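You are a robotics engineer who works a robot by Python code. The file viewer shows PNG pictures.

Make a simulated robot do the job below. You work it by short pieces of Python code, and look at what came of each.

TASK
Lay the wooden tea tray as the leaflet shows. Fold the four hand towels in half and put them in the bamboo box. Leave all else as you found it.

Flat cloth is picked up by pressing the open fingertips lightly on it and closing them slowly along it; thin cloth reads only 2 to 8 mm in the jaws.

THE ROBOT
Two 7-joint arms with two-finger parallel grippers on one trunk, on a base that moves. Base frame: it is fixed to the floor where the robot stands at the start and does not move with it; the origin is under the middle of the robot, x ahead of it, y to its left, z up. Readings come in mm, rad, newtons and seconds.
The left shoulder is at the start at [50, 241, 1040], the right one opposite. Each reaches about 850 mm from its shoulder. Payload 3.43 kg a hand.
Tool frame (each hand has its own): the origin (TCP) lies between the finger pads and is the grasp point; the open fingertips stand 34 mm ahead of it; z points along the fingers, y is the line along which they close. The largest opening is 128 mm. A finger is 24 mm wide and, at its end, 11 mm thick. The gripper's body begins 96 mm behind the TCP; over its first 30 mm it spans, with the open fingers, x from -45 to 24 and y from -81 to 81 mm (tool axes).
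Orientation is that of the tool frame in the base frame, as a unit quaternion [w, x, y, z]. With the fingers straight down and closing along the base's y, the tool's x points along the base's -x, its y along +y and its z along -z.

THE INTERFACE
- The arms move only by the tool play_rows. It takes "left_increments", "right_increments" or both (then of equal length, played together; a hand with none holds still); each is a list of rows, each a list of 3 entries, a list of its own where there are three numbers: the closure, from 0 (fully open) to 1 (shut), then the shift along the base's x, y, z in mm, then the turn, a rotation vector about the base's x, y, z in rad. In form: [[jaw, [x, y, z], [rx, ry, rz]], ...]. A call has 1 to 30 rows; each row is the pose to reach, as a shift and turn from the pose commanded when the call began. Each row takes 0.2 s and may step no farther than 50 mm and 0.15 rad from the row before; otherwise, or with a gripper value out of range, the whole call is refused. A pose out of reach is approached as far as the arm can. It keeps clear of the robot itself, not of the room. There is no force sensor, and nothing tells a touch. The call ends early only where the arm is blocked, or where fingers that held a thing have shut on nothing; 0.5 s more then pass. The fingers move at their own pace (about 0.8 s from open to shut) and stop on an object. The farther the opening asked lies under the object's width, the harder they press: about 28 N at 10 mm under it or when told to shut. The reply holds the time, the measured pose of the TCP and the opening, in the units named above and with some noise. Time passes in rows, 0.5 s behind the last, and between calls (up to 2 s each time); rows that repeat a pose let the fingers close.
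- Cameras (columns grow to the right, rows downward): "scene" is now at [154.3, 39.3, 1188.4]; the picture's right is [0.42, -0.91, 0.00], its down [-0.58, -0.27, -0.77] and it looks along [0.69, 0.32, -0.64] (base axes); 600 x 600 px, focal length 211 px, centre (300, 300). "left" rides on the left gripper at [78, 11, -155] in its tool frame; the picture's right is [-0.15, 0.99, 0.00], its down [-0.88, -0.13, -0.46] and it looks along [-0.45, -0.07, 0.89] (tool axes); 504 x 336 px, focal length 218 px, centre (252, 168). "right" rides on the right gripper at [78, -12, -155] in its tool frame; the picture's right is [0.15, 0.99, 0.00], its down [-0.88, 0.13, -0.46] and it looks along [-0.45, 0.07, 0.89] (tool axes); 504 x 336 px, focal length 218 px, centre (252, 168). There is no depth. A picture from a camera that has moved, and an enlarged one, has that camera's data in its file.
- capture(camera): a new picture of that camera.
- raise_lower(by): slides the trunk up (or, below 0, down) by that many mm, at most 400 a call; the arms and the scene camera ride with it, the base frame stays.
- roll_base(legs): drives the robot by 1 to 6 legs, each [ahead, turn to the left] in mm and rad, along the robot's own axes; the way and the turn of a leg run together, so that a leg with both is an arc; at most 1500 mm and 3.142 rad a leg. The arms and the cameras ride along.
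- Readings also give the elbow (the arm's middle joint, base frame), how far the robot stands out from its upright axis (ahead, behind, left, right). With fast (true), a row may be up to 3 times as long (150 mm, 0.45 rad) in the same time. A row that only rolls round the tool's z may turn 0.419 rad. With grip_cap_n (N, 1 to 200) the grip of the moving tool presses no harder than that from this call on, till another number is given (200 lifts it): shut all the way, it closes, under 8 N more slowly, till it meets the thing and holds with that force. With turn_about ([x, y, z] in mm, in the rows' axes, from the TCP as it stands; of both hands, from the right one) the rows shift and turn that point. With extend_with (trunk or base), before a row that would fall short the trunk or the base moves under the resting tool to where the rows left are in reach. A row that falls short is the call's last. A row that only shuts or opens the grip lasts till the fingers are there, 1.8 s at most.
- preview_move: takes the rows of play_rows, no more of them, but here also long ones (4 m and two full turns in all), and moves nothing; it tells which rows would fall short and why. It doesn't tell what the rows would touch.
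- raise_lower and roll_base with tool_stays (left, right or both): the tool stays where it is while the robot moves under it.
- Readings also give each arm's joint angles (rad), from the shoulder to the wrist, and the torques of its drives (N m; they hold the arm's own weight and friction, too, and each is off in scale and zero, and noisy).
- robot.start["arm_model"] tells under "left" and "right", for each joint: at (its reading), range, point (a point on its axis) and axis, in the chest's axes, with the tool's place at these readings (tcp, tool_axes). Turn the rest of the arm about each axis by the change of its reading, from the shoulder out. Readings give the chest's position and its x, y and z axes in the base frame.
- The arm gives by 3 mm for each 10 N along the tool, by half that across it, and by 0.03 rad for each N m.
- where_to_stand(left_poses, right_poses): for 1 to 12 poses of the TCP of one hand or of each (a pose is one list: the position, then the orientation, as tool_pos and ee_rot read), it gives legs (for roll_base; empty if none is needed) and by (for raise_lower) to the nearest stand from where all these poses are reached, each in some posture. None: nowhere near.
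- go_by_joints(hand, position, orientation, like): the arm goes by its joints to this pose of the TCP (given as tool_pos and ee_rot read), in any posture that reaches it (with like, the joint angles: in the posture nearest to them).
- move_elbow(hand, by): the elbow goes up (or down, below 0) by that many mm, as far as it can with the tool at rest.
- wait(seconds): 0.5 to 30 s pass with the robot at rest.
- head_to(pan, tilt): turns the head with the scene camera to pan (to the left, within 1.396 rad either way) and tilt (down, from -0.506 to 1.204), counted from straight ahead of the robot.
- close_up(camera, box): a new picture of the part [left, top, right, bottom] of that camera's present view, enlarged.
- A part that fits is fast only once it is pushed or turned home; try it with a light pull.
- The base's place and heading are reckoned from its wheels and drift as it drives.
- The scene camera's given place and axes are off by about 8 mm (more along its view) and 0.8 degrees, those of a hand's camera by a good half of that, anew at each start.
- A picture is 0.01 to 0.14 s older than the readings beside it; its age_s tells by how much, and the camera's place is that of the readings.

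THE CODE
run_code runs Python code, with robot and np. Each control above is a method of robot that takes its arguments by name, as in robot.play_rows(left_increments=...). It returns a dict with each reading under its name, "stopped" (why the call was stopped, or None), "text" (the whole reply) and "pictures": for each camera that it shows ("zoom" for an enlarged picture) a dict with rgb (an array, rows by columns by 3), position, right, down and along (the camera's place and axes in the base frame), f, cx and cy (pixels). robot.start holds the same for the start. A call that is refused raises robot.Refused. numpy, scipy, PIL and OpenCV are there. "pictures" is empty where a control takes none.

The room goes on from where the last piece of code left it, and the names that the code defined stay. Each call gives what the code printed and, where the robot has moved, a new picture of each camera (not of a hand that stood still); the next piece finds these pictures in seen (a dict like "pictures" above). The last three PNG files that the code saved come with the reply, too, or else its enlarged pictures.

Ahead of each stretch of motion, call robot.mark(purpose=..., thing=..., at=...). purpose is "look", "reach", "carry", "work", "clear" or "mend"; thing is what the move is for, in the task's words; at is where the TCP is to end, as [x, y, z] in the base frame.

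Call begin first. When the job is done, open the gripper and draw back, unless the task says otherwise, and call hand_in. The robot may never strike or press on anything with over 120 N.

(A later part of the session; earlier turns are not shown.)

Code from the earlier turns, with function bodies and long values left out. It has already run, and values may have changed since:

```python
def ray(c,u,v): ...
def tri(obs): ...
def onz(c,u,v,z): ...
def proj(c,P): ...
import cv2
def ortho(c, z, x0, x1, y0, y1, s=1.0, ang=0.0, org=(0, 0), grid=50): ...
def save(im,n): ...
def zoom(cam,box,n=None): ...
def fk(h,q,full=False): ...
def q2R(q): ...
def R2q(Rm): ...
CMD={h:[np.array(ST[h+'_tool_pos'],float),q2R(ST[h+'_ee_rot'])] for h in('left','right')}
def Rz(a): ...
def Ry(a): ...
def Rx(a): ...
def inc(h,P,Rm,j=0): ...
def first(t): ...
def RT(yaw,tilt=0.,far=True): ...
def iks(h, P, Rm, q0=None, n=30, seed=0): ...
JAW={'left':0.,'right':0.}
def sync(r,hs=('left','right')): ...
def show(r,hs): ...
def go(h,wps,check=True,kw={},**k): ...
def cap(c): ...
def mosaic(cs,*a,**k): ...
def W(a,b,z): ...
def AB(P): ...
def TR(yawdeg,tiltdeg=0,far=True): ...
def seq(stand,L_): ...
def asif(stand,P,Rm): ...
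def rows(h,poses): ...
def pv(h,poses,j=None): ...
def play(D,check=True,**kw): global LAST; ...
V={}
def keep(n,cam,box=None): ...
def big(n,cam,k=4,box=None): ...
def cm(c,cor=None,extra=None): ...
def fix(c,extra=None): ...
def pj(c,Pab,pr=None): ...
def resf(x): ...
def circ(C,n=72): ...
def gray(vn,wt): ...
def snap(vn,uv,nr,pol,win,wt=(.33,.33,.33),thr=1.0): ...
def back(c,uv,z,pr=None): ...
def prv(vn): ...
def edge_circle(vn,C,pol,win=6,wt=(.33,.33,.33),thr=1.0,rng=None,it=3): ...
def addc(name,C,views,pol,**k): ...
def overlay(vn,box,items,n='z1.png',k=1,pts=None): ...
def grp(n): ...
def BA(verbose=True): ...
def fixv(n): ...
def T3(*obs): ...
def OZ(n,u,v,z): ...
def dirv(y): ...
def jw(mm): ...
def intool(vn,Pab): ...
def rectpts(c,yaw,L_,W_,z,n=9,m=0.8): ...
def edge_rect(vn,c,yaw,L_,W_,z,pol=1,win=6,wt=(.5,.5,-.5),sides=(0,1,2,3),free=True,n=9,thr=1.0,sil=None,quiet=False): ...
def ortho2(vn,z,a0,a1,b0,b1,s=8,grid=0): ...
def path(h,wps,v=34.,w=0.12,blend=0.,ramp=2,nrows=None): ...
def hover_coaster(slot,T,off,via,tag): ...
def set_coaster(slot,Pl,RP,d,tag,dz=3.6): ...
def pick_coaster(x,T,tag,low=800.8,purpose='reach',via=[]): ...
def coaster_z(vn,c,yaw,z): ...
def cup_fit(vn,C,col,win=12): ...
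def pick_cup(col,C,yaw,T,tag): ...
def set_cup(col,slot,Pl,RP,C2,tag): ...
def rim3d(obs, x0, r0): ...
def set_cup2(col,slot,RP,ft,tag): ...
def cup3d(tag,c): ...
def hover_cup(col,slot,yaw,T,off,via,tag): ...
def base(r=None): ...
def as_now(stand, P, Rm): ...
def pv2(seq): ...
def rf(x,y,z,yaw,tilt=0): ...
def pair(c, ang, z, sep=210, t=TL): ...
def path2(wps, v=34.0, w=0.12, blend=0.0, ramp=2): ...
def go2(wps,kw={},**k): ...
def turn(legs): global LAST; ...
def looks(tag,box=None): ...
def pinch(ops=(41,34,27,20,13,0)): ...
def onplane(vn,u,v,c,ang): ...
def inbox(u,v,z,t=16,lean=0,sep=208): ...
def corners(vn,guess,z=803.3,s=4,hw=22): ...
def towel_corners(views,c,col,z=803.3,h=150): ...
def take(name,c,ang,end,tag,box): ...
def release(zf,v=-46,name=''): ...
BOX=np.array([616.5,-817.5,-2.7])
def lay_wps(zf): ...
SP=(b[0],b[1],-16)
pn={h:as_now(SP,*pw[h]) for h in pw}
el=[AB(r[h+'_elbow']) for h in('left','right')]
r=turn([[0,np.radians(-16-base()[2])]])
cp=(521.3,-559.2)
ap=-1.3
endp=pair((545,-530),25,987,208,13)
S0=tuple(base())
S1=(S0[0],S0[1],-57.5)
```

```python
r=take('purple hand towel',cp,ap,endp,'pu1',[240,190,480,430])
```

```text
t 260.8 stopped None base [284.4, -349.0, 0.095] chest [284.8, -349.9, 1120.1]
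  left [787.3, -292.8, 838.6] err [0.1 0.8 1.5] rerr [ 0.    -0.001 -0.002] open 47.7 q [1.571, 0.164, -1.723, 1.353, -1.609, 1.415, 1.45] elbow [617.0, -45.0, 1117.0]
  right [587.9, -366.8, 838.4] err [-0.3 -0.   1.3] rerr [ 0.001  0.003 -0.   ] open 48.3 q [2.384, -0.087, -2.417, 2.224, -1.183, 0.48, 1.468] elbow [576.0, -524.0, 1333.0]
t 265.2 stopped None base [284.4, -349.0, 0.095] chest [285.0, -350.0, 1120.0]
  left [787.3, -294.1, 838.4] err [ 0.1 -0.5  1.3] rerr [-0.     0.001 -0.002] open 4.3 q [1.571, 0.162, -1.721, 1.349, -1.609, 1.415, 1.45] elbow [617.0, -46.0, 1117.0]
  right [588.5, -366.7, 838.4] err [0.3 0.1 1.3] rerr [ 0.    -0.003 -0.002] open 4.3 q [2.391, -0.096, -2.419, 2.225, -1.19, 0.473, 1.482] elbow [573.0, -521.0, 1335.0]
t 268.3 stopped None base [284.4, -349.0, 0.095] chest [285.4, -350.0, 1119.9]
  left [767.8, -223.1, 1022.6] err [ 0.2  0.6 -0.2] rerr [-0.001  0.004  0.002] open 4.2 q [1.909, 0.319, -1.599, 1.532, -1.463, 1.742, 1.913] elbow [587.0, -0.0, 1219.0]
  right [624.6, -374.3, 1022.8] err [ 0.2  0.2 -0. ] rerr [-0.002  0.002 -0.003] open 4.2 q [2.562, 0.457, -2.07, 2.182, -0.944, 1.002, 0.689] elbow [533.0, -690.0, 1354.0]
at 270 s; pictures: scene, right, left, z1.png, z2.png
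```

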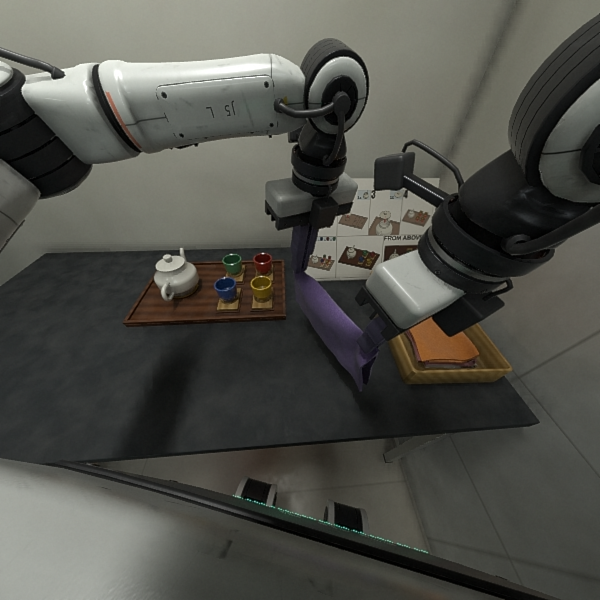

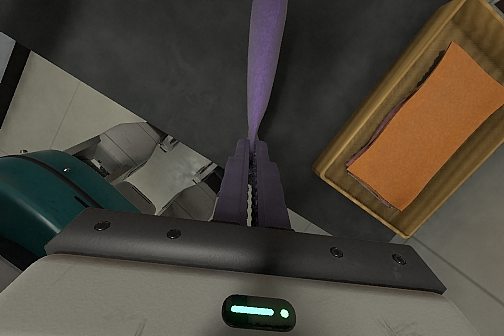

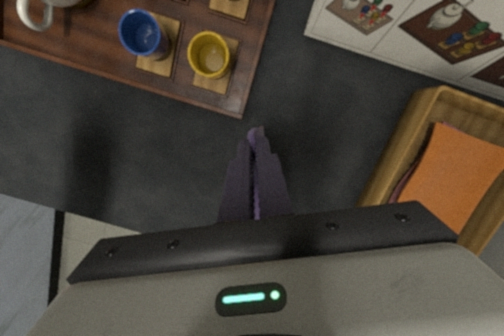

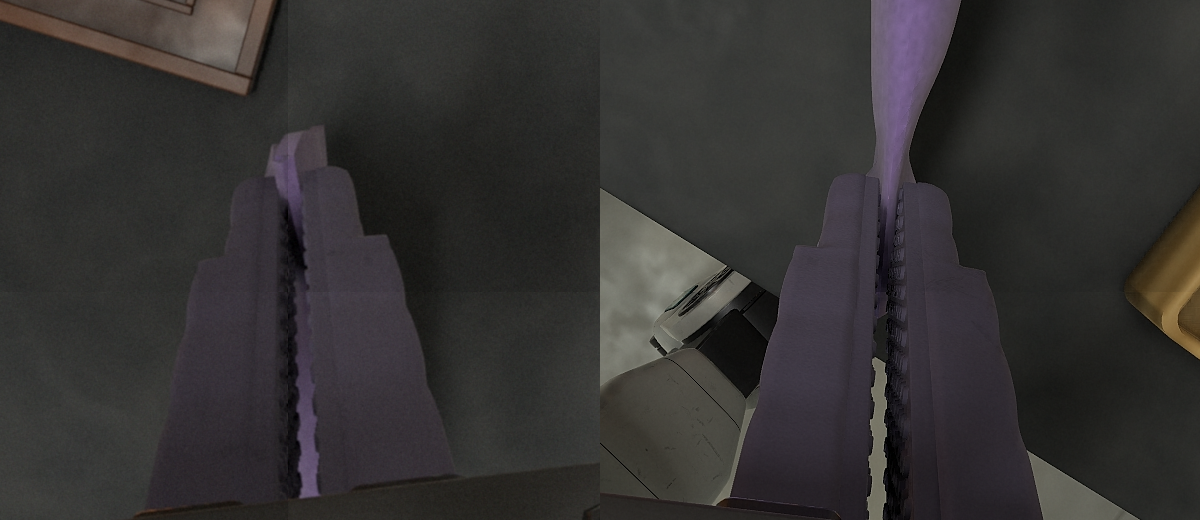

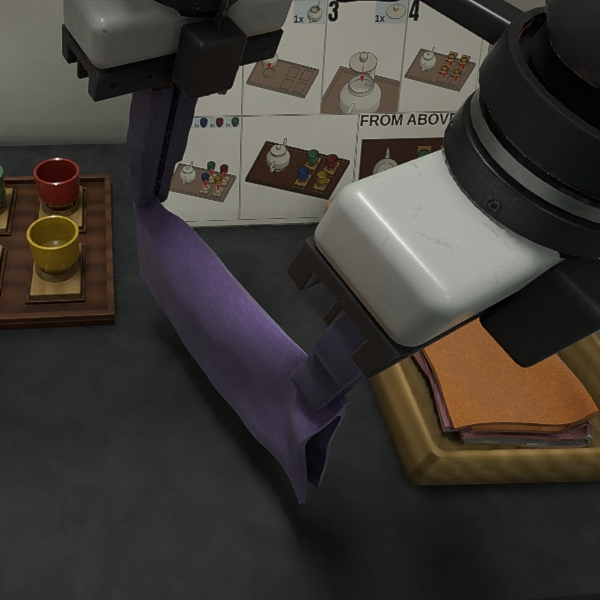

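```python
robot.mark(purpose='carry',thing='purple hand towel',at=list(inbox(-8,-50,852.5,lean=2)['left'][0]))
r=turn([[0,np.radians(-57.5-base()[2])]])
big('Sb4','scene',box=[150,150,450,450]);big('Lb4','left');big('Rb4','right')
save(np.hstack([ortho2(v,857,430,820,-990,-660,1.4,50) for v in('Sb4','Lb4','Rb4')]),'z1.png')
save(np.hstack([ortho2(v,836,430,820,-990,-660,1.4,50) for v in('Sb4','Lb4','Rb4')]),'z2.png')
print(BOX)
```

```text
t 272.5 base [ 136.9 -431.2  -58. ] out [550.0, 280.0, 380.0, 430.0] open 4.2 4.2 [array([ 585., -546., 1220.]), array([ -58., -803., 1353.])]
[ 616.5 -817.5   -2.7]
at 274 s; pictures: scene, right, left, z1.png, z2.png
```

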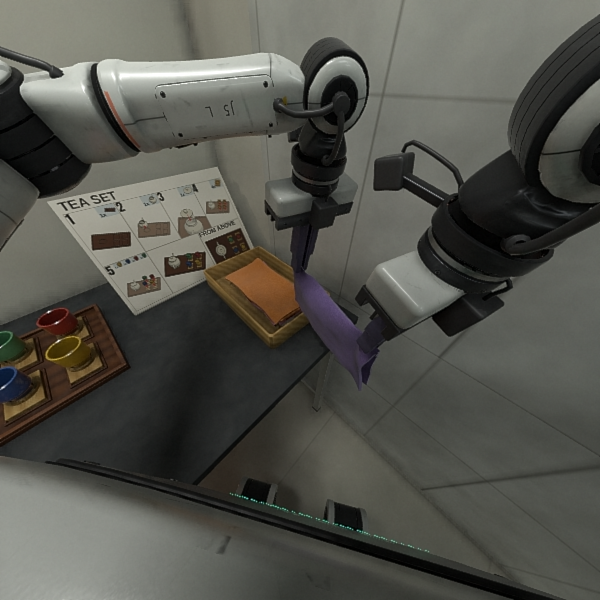

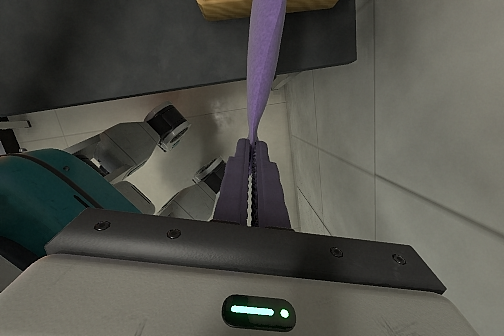

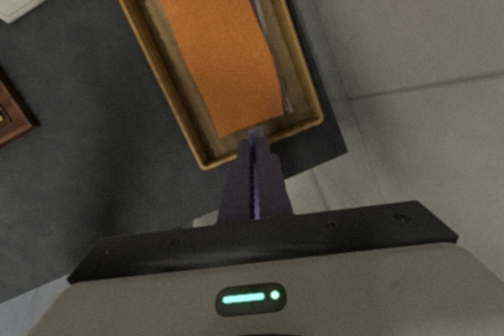

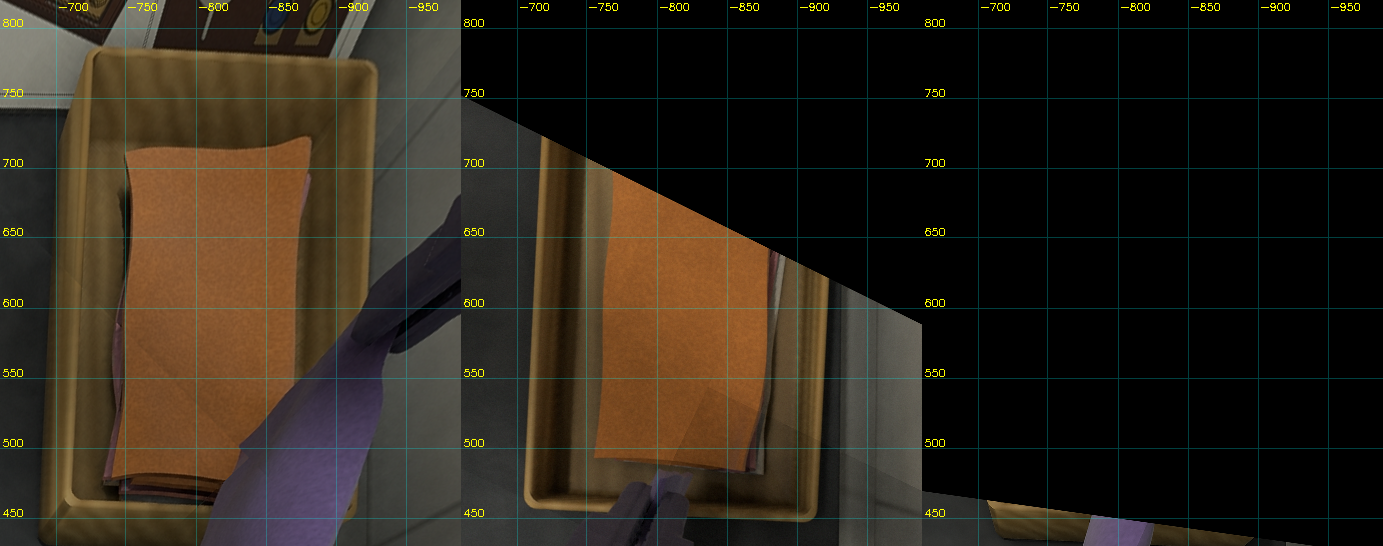

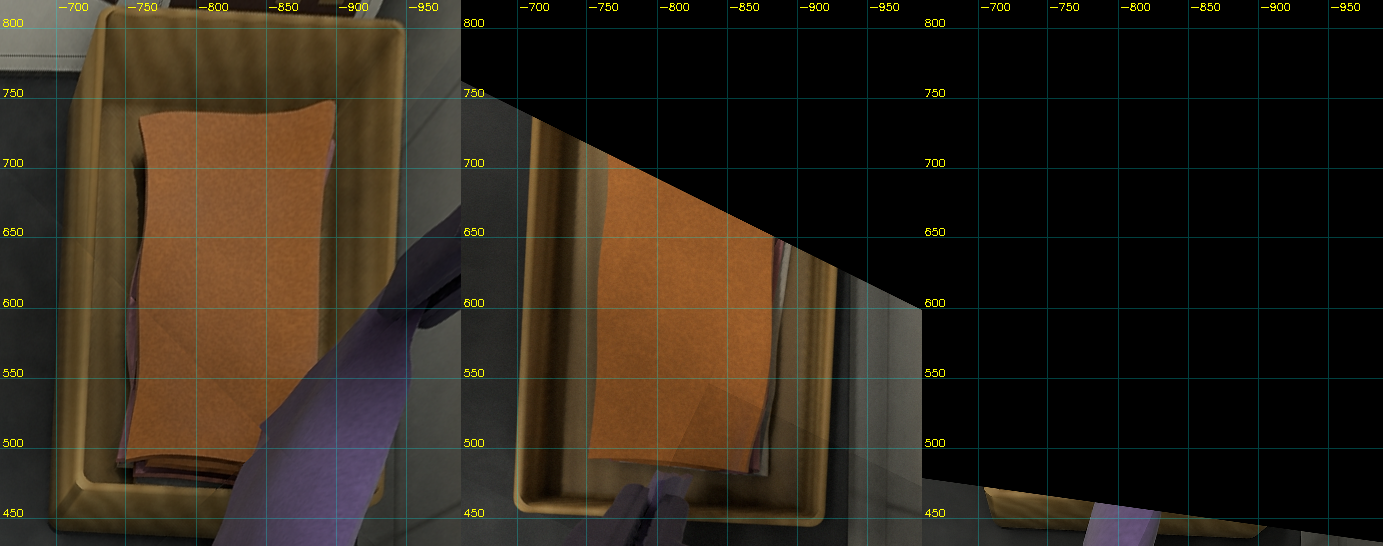

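```python
BOX=np.array([617,-817.3,-2.7]);zf=837.5
wps=lay_wps(zf)
robot.mark(purpose='carry',thing='purple hand towel',at=list(wps[-1][0]['left'][0]))
r=go2(wps,blend=0.6)
print([AB(r[h+'_elbow']).round() for h in('left','right')])
looks('pu2',[220,200,370,350])
```

```text
t 279.5 stopped None base [285.3, -351.1, -0.637] chest [285.3, -349.9, 1119.7]
  left [971.1, -553.7, 888.6] err [-0.1 -0.8  0.1] rerr [ 0.003 -0.001  0.001] open 4.2 q [1.616, 0.305, -1.714, 0.78, -1.724, 1.445, 1.47] elbow [756.0, -308.0, 1131.0]
  right [773.8, -620.0, 888.4] err [-0.5 -0.1 -0.1] rerr [-0.002 -0.     0.002] open 4.1 q [1.887, -0.052, -2.11, 1.157, -1.089, 0.953, 0.075] elbow [438.0, -724.0, 1206.0]
[array([ 591., -563., 1131.]), array([ 142., -834., 1206.])]
at 279 s; pictures: scene, right, left, z1.png, z2.png
```

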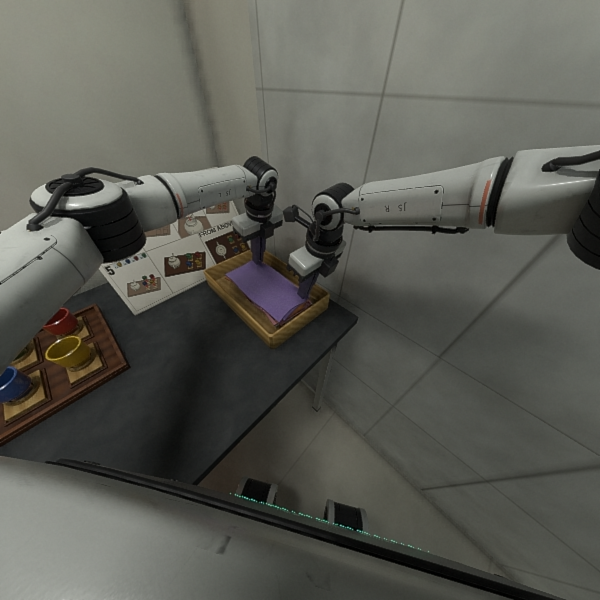

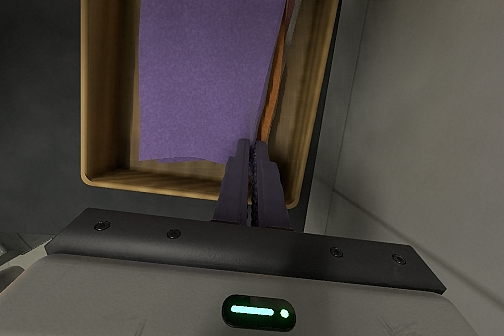

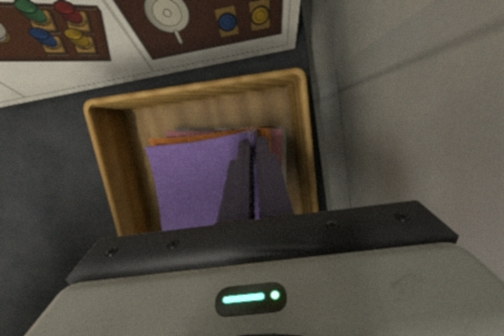

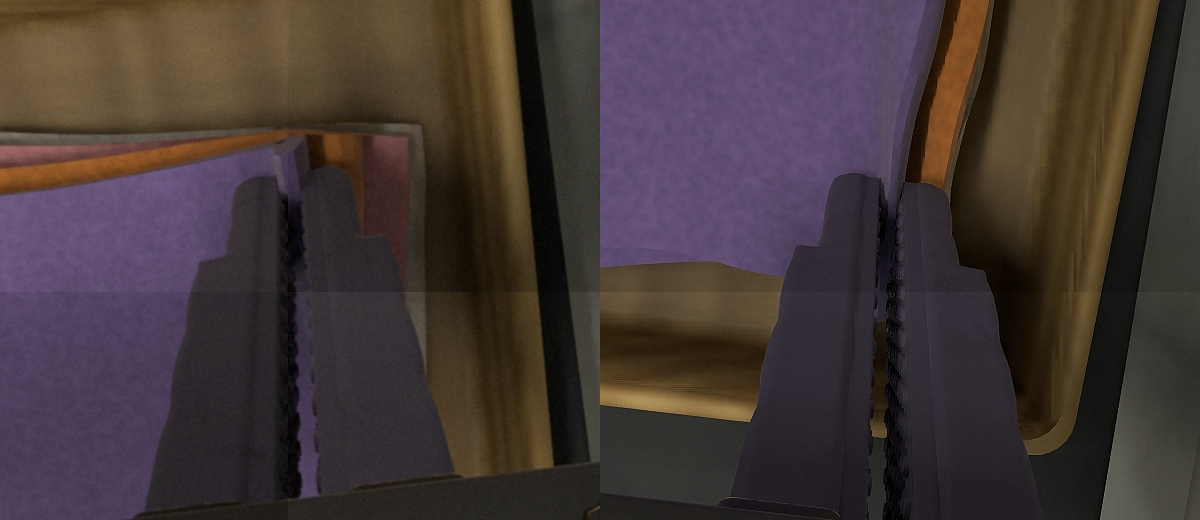

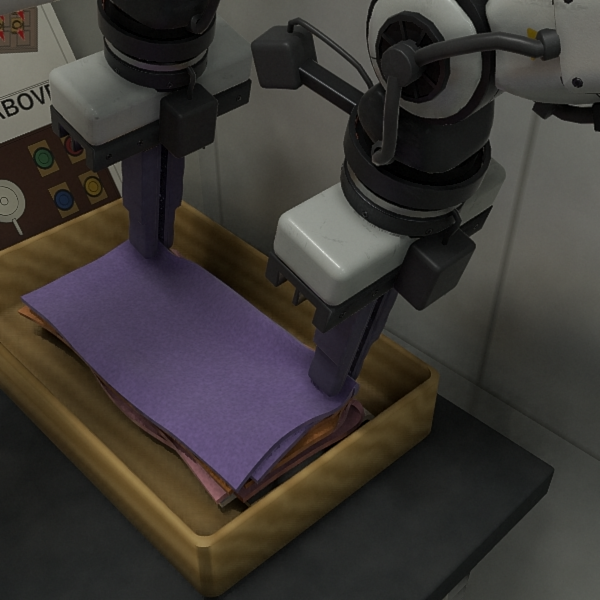

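```python
robot.mark(purpose='clear',thing='purple hand towel',at=list(inbox(-8,-52,905,lean=3)['left'][0]))
p=inbox(-8,-50,zf+16,lean=2);r=play({h:[(p[h][0],p[h][1],jw(20))] for h in p})
looks('pu3',[235,235,335,335])
```

```text
t 280.2 stopped None base [285.3, -351.1, -0.637] chest [285.4, -349.9, 1119.7]
  left [971.1, -553.6, 889.6] err [-0.1 -0.7  0.1] rerr [ 0.003 -0.001  0.001] open 20.2 q [1.618, 0.305, -1.714, 0.78, -1.723, 1.447, 1.47] elbow [756.0, -308.0, 1131.0]
  right [773.8, -620.1, 889.5] err [-0.5 -0.2  0. ] rerr [-0.002 -0.     0.002] open 20.2 q [1.89, -0.052, -2.11, 1.157, -1.087, 0.956, 0.075] elbow [438.0, -724.0, 1207.0]
at 280 s; pictures: scene, right, left, z1.png, z2.png
```

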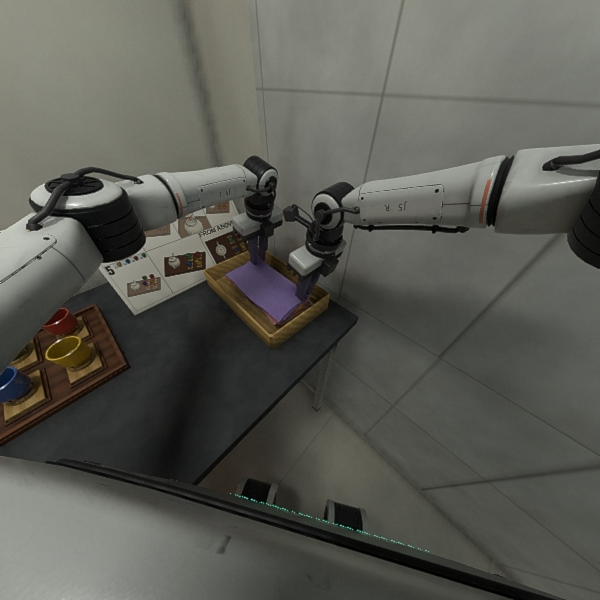

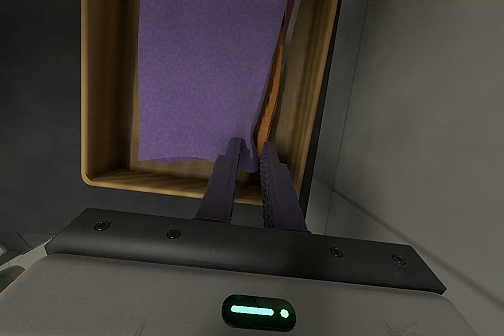

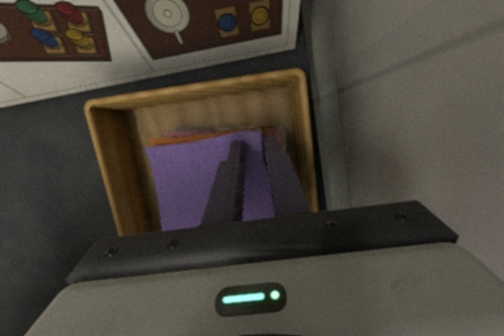

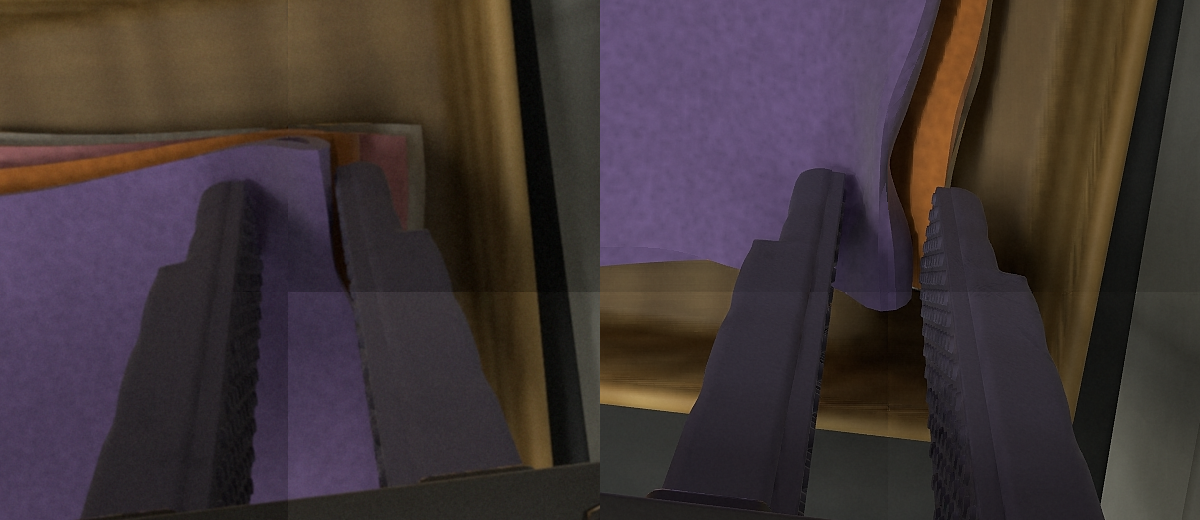

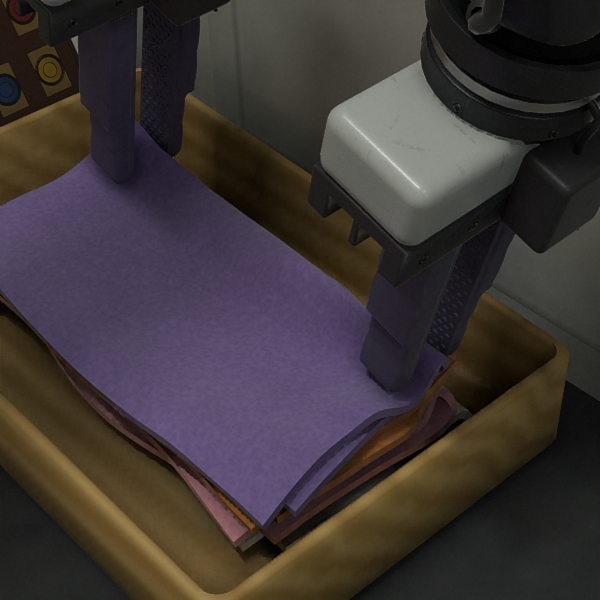

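```python
fin=pair((535,-735),-8,1015,230,14)
wps=[(inbox(-8,-57,zf+23,lean=3),jw(20),8),(inbox(-8,-54,895,lean=3),jw(24),22),(inbox(-25,-10,960,lean=1),jw(70),34),(fin,0.0,36)]
S0=tuple(base());t=pv2([(S0,w[0]) for w in wps]);print(t)
assert t.startswith('every row')
robot.mark(purpose='clear',thing='purple hand towel',at=list(fin['left'][0]))
r=go2(wps,blend=0.6)
print([AB(r[h+'_elbow']).round() for h in('left','right')])
big('Sf','scene',box=[150,150,450,450]);big('Lf','left');big('Rf','right')
save(np.hstack([ortho2(v,843,430,820,-990,-660,1.4,50) for v in('Sf','Lf','Rf')]),'z1.png')
save(keep('sf2','scene',[200,235,335,370])['rgb'],'z2.png')
```

```text
every row is in reach
t 282.9 stopped None base [285.3, -351.1, -0.637] chest [285.4, -350.0, 1119.7]
  left [870.7, -463.6, 1051.8] err [-0.2 -0.5  0.9] rerr [ 0.002 -0.004 -0.001] open 127.8 q [1.958, 0.668, -1.637, 1.477, -1.534, 1.798, 1.649] elbow [766.0, -188.0, 1215.0]
  right [646.8, -517.2, 1051.1] err [-0.4 -0.5  0.2] rerr [ 0.004 -0.001 -0.001] open 128.0 q [2.384, 0.07, -1.922, 1.655, -0.869, 1.098, 0.489] elbow [354.0, -706.0, 1340.0]
[array([ 644., -456., 1215.]), array([  71., -787., 1340.])]
at 283 s; pictures: scene, right, left, z1.png, z2.png
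```

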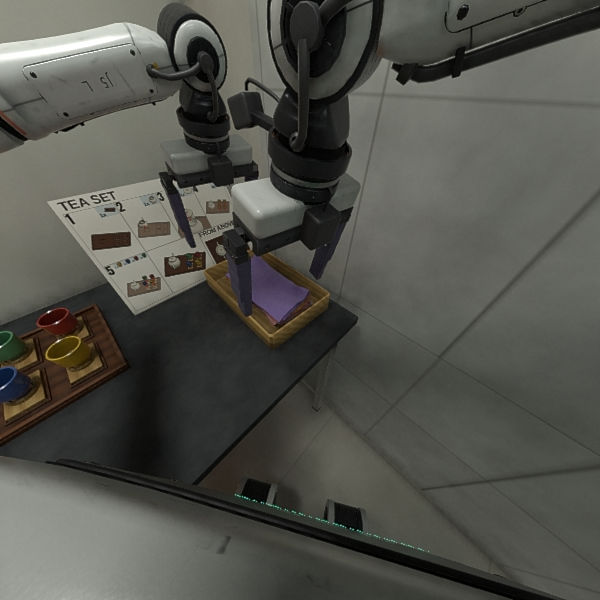

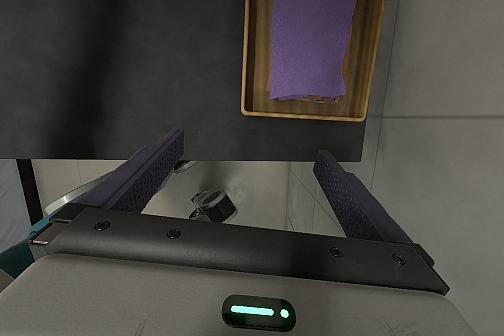

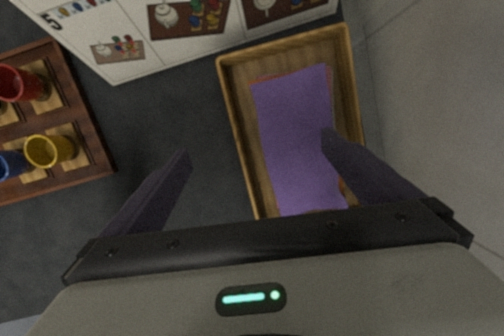

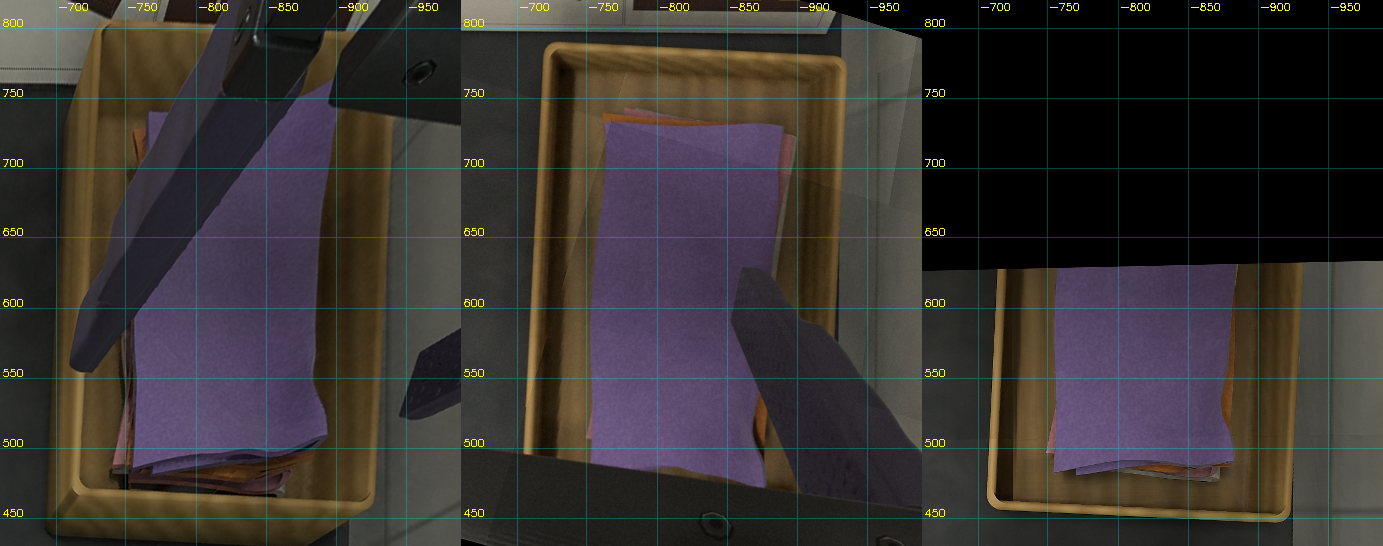

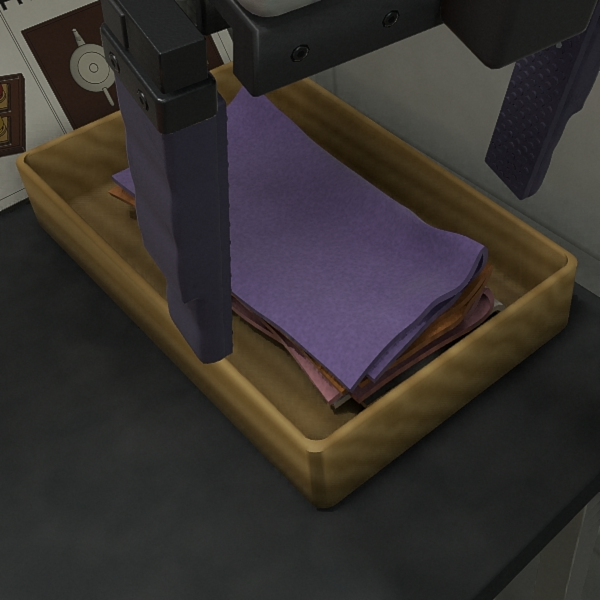

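```python
a=keep('c1','scene',[268,275,323,330]);b=keep('c2','scene',[235,240,290,295])
save(np.hstack([a['rgb'],b['rgb']]),'z1.png')
c=keep('c3','right',[250,55,376,139]);d=keep('c4','left',[232,35,358,119])
save(np.hstack([c['rgb'],d['rgb']]),'z2.png')
save(keep('c5','scene',[0,280,150,430])['rgb'],'z3.png')
```

```text
at 283 s; pictures: z1.png, z2.png, z3.png
```

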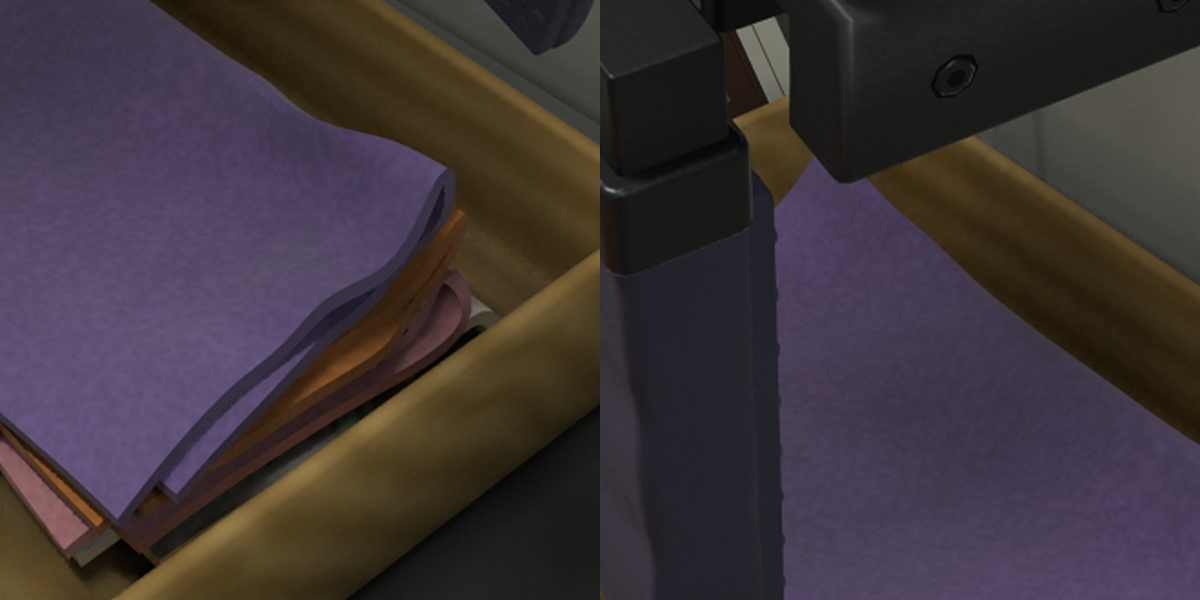

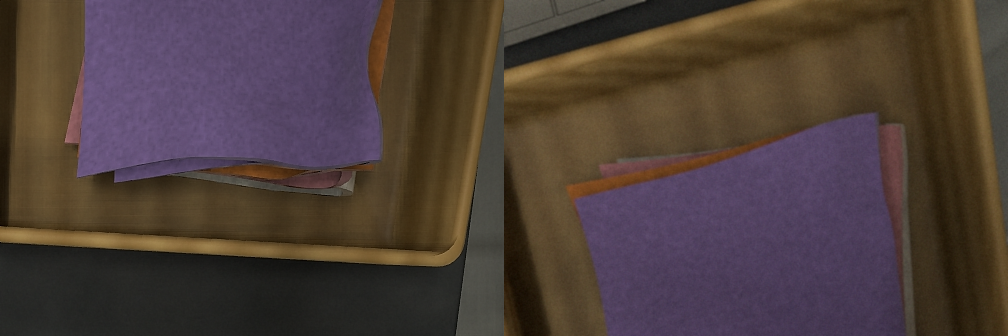

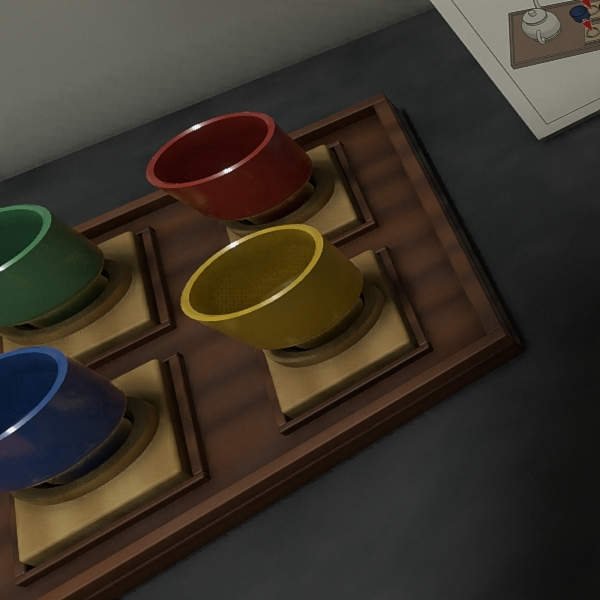

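```python
print('crease near',T3(('c1',447,168),('c3',381,160)))
print('top hem near',T3(('c1',119,520),('c3',77,177)))
print('low hem near',T3(('c1',177,497),('c3',114,182)))
print('crease far',T3(('c2',238,132),('c4',373,113)))
print('hem far',T3(('sf2',111,177),('c4',71,198)))
```

```text
crease near (array([ 487.9, -868.1,  875. ]), array([0.9, 0.9]))
top hem near (array([ 482.5, -753.2,  847.5]), array([0.5, 0.5]))
low hem near (array([ 481.1, -769.5,  842.3]), array([0.5, 0.5]))
crease far (array([ 724.1, -880.3,  877.4]), array([1.3, 1.3]))
hem far (array([ 733.1, -763.2,  848.1]), array([0.3, 0.3]))
at 283 s; pictures: none, as the robot has not moved
```

```python
T_=7;SEP=214
pat=[(inbox(-14,-30,935,t=10,lean=2,sep=218),jw(12),36),(inbox(-8,-50,882,t=T_,lean=4,sep=SEP),1.0,22),(inbox(-8,-56,864,t=T_,lean=4,sep=SEP),1.0,9),(inbox(-8,-59,850,t=T_,lean=4,sep=SEP),1.0,7)]
S0=tuple(base());print(pv2([(S0,w[0]) for w in pat]))
for w in pat[1:]:
    for h in('left','right'):
        P,Rm=w[0][h]
        pts=[AB(P+Rm@np.array([x,y,z])) for x in(-45,24) for y in(-81,81) for z in(-96,-126)]
        print(h,'min b',round(min(p[1] for p in pts),1),'tip',AB(P+34*Rm[:,2]).round(1))
for h in('left','right'):
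    P,Rm=inbox(-8,-57,zf+23,lean=3)[h]
    print('before',h,round(min(AB(P+Rm@np.array([x,y,z]))[1] for x in(-45,24) for y in(-81,81) for z in(-96,-126)),1))
```

```text
every row is in reach
left min b -943.8 tip [ 713.5 -871.9  883.5]
right min b -933.7 tip [ 499.8 -861.8  883.5]
left min b -949.8 tip [ 713.3 -877.9  865.5]
right min b -939.7 tip [ 499.5 -867.8  865.5]
left min b -952.8 tip [ 713.1 -880.9  851.5]
right min b -942.7 tip [ 499.3 -870.8  851.5]
before left -952.1
before right -942.3
at 283 s; pictures: scene
```

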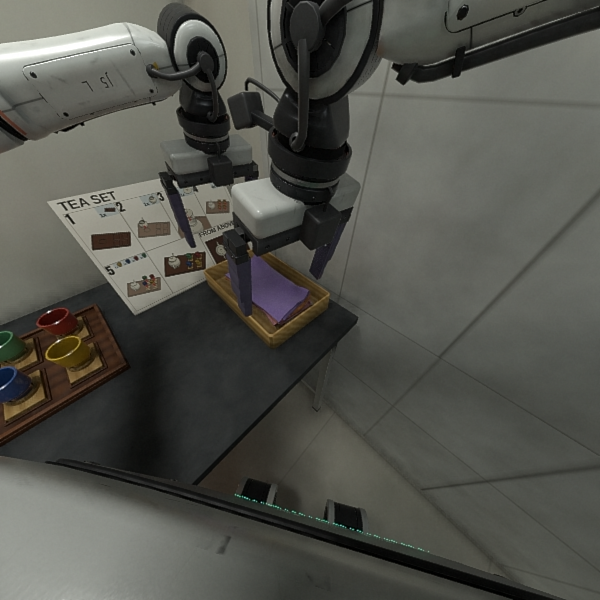

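```python
robot.mark(purpose='work',thing='folded hand towels in the bamboo box',at=list(pat[-1][0]['left'][0]))
r=go2(pat,blend=0.6)
looks('pat1',[235,235,335,335])
```

```text
t 286.2 stopped None base [285.3, -351.1, -0.637] chest [285.3, -349.9, 1120.1]
  left [981.2, -558.2, 885.4] err [-0.3 -0.6  0.3] rerr [ 0.001 -0.     0.   ] open 0.0 q [1.588, 0.223, -1.651, 0.475, -1.588, 1.445, 1.232] elbow [745.0, -331.0, 1124.0]
  right [778.9, -627.1, 885.3] err [-0.  -0.6  0.2] rerr [ 0.005 -0.001  0.002] open 0.0 q [1.841, -0.197, -2.142, 0.894, -1.014, 1.166, -0.035] elbow [461.0, -687.0, 1190.0]
at 286 s; pictures: scene, right, left, z1.png, z2.png
```

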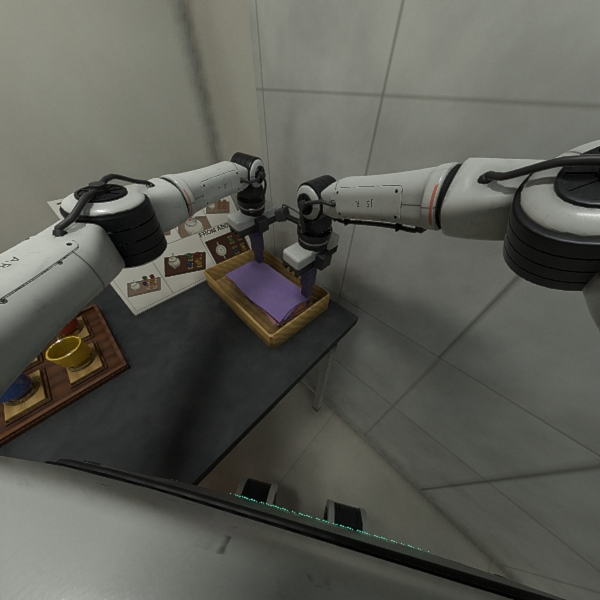

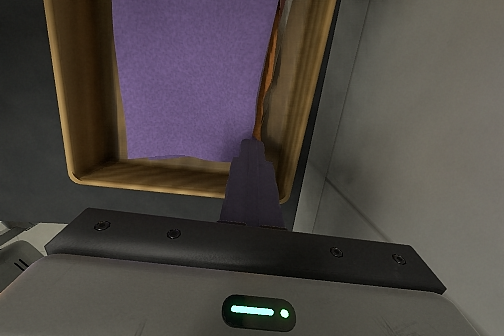

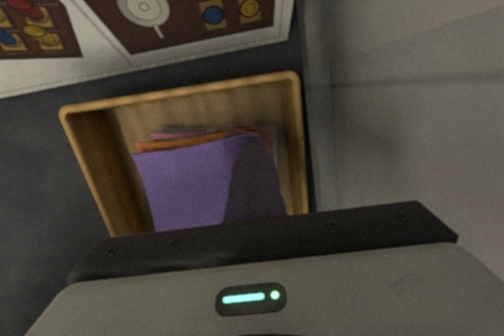

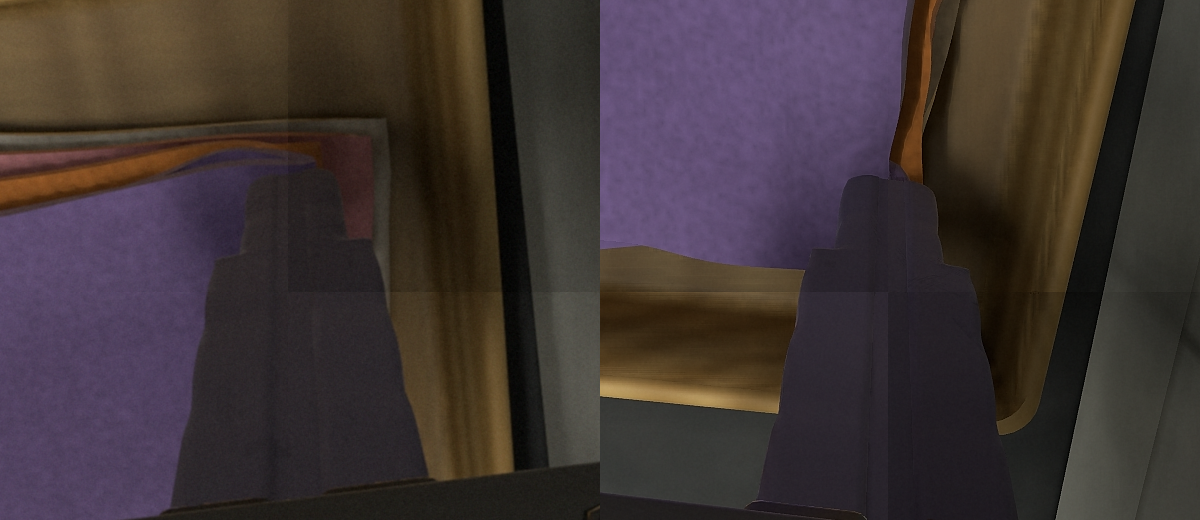

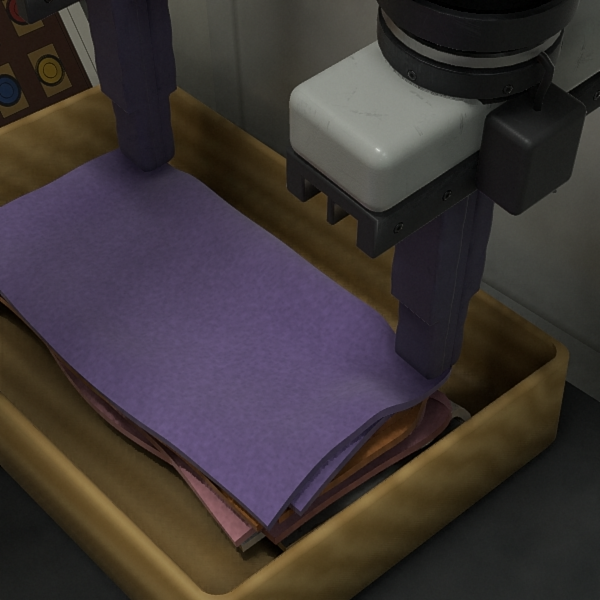

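```python
fin=pair((555,-725),-4,1020,236,14)
wps=[(inbox(-8,-59,872,t=T_,lean=4,sep=SEP),1.0,11),(inbox(-8,-54,902,t=8,lean=4,sep=SEP),1.0,24),(inbox(-22,-8,962,t=12,lean=1,sep=222),jw(60),34),(fin,0.0,36)]
S0=tuple(base());t=pv2([(S0,w[0]) for w in wps]);print(t)
assert t.startswith('every row')
robot.mark(purpose='clear',thing='folded hand towels in the bamboo box',at=list(fin['left'][0]))
r=go2(wps,blend=0.6)
print([AB(r[h+'_elbow']).round() for h in('left','right')])
big('Sg','scene',box=[150,150,450,450]);big('Lg','left');big('Rg','right')
save(np.hstack([ortho2(v,848,430,820,-990,-660,1.4,50) for v in('Sg','Lg','Rg')]),'z1.png')
a=keep('d1','scene',[268,275,323,330]);b=keep('d2','scene',[205,235,335,365])
save(np.hstack([a['rgb'],b['rgb']]),'z2.png')
```

```text
every row is in reach
t 289.1 stopped None base [285.3, -351.1, -0.637] chest [285.5, -349.9, 1120.1]
  left [886.7, -438.0, 1055.7] err [ 0.   0.4 -0.2] rerr [-0.001 -0.005  0.004] open 128.0 q [1.974, 0.724, -1.651, 1.473, -1.539, 1.813, 1.66] elbow [765.0, -170.0, 1215.0]
  right [661.2, -509.4, 1056.1] err [-0.4 -0.1  0.2] rerr [ 0.003 -0.001  0.001] open 128.0 q [2.347, 0.035, -1.894, 1.576, -0.871, 1.134, 0.401] elbow [367.0, -702.0, 1333.0]
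[array([ 650., -438., 1215.]), array([  84., -788., 1333.])]
at 289 s; pictures: scene, right, left, z1.png, z2.png
```

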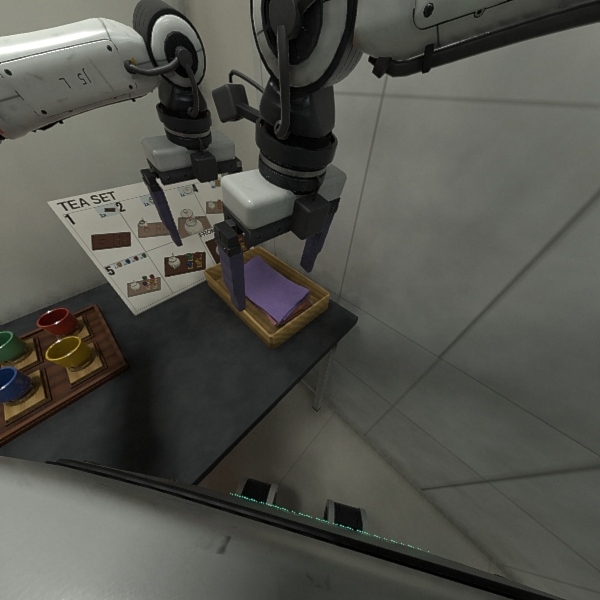

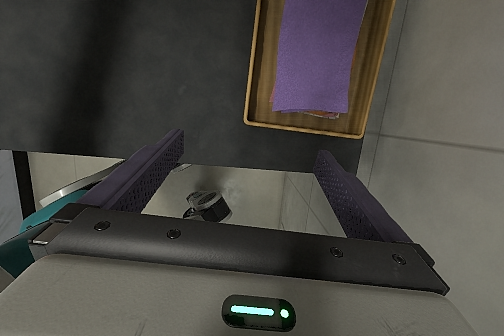

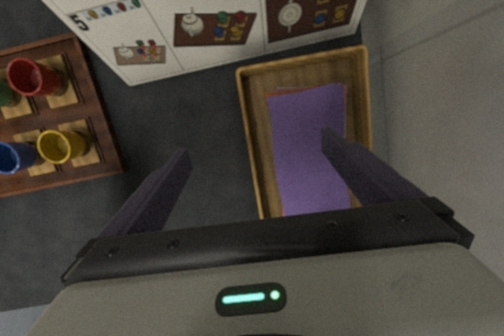

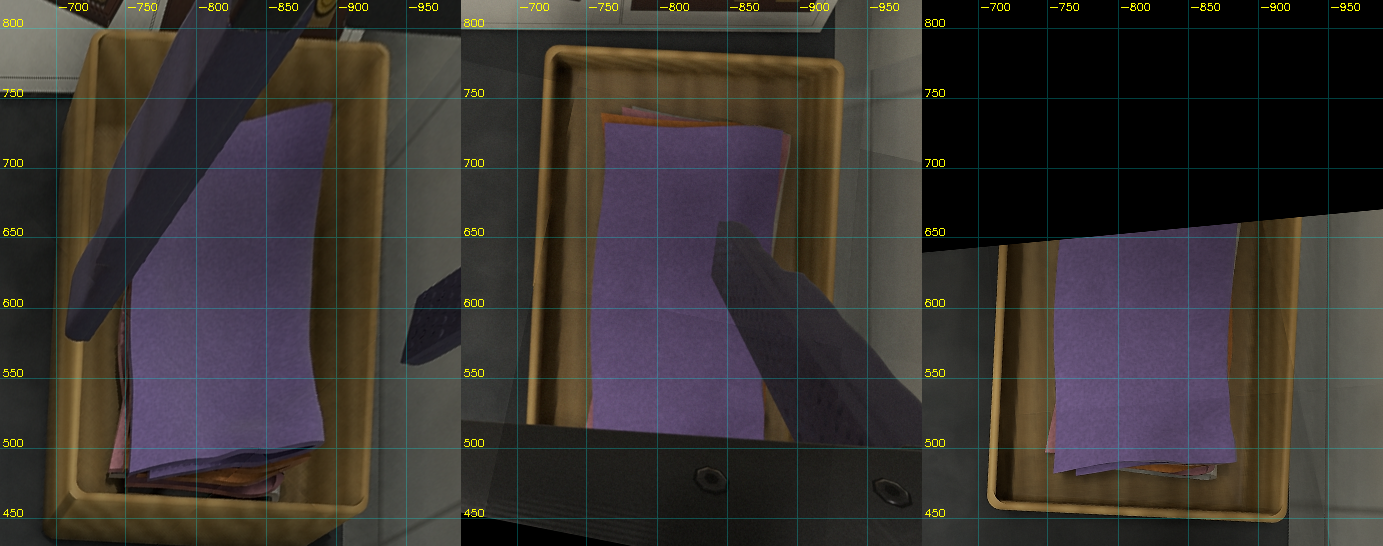

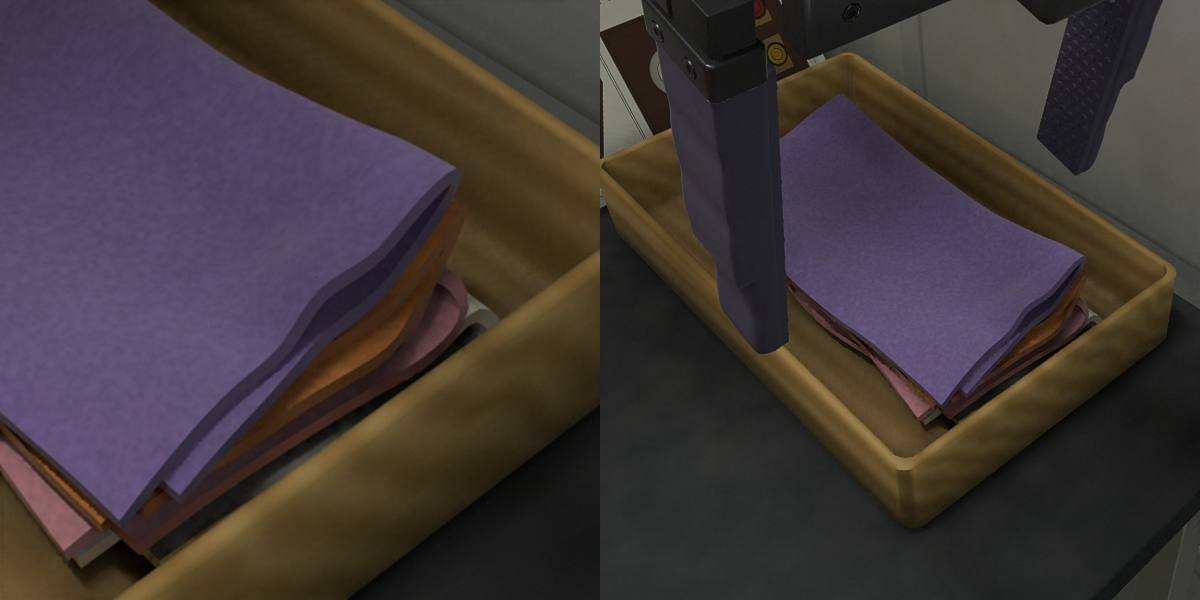

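```python
c=keep('d3','right',[250,55,376,139]);d=keep('d4','left',[250,55,376,139])
save(np.hstack([c['rgb'],d['rgb']]),'z1.png')
def purple_corner(v,sx,sy):
    im=V[v]['rgb'].astype(int);R_,G_,B_=im[...,0],im[...,1],im[...,2]
    m=cv2.morphologyEx(((B_>G_*1.3)&(R_>G_*1.08)&(B_>R_*1.1)&(B_>75)).astype('u1'),cv2.MORPH_OPEN,np.ones((3,3),'u1'))
    ii,jj=np.nonzero(m);k=np.argmax(sx*jj+sy*ii);return v,int(jj[k]),int(ii[k])
n=purple_corner('d3',1,1);f=purple_corner('d4',1,-1);print(n,f)
print('crease near',T3(('d1',457,168),n));print('crease far',T3(('d2',241,94),f))
```

```text
('d3', 386, 229) ('d4', 361, 125)
crease near (array([ 489.2, -872.2,  871.4]), array([0.1, 0.1]))
crease far (array([ 721.9, -878.7,  867.3]), array([1.1, 1.1]))
at 289 s; pictures: z1.png
```

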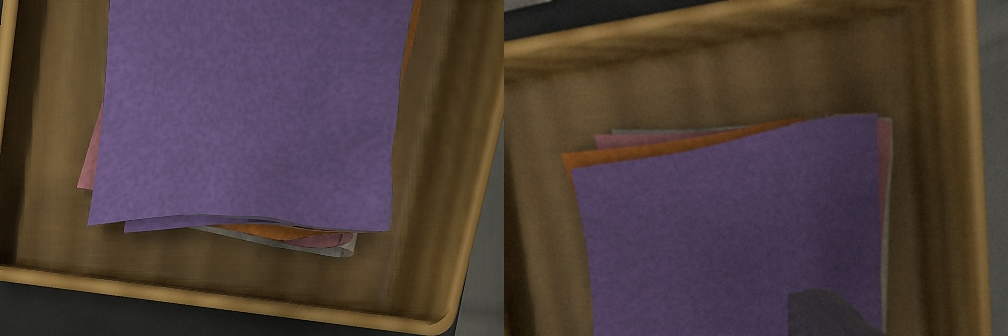

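Request:
hand_in()

```text
Handed in.
```

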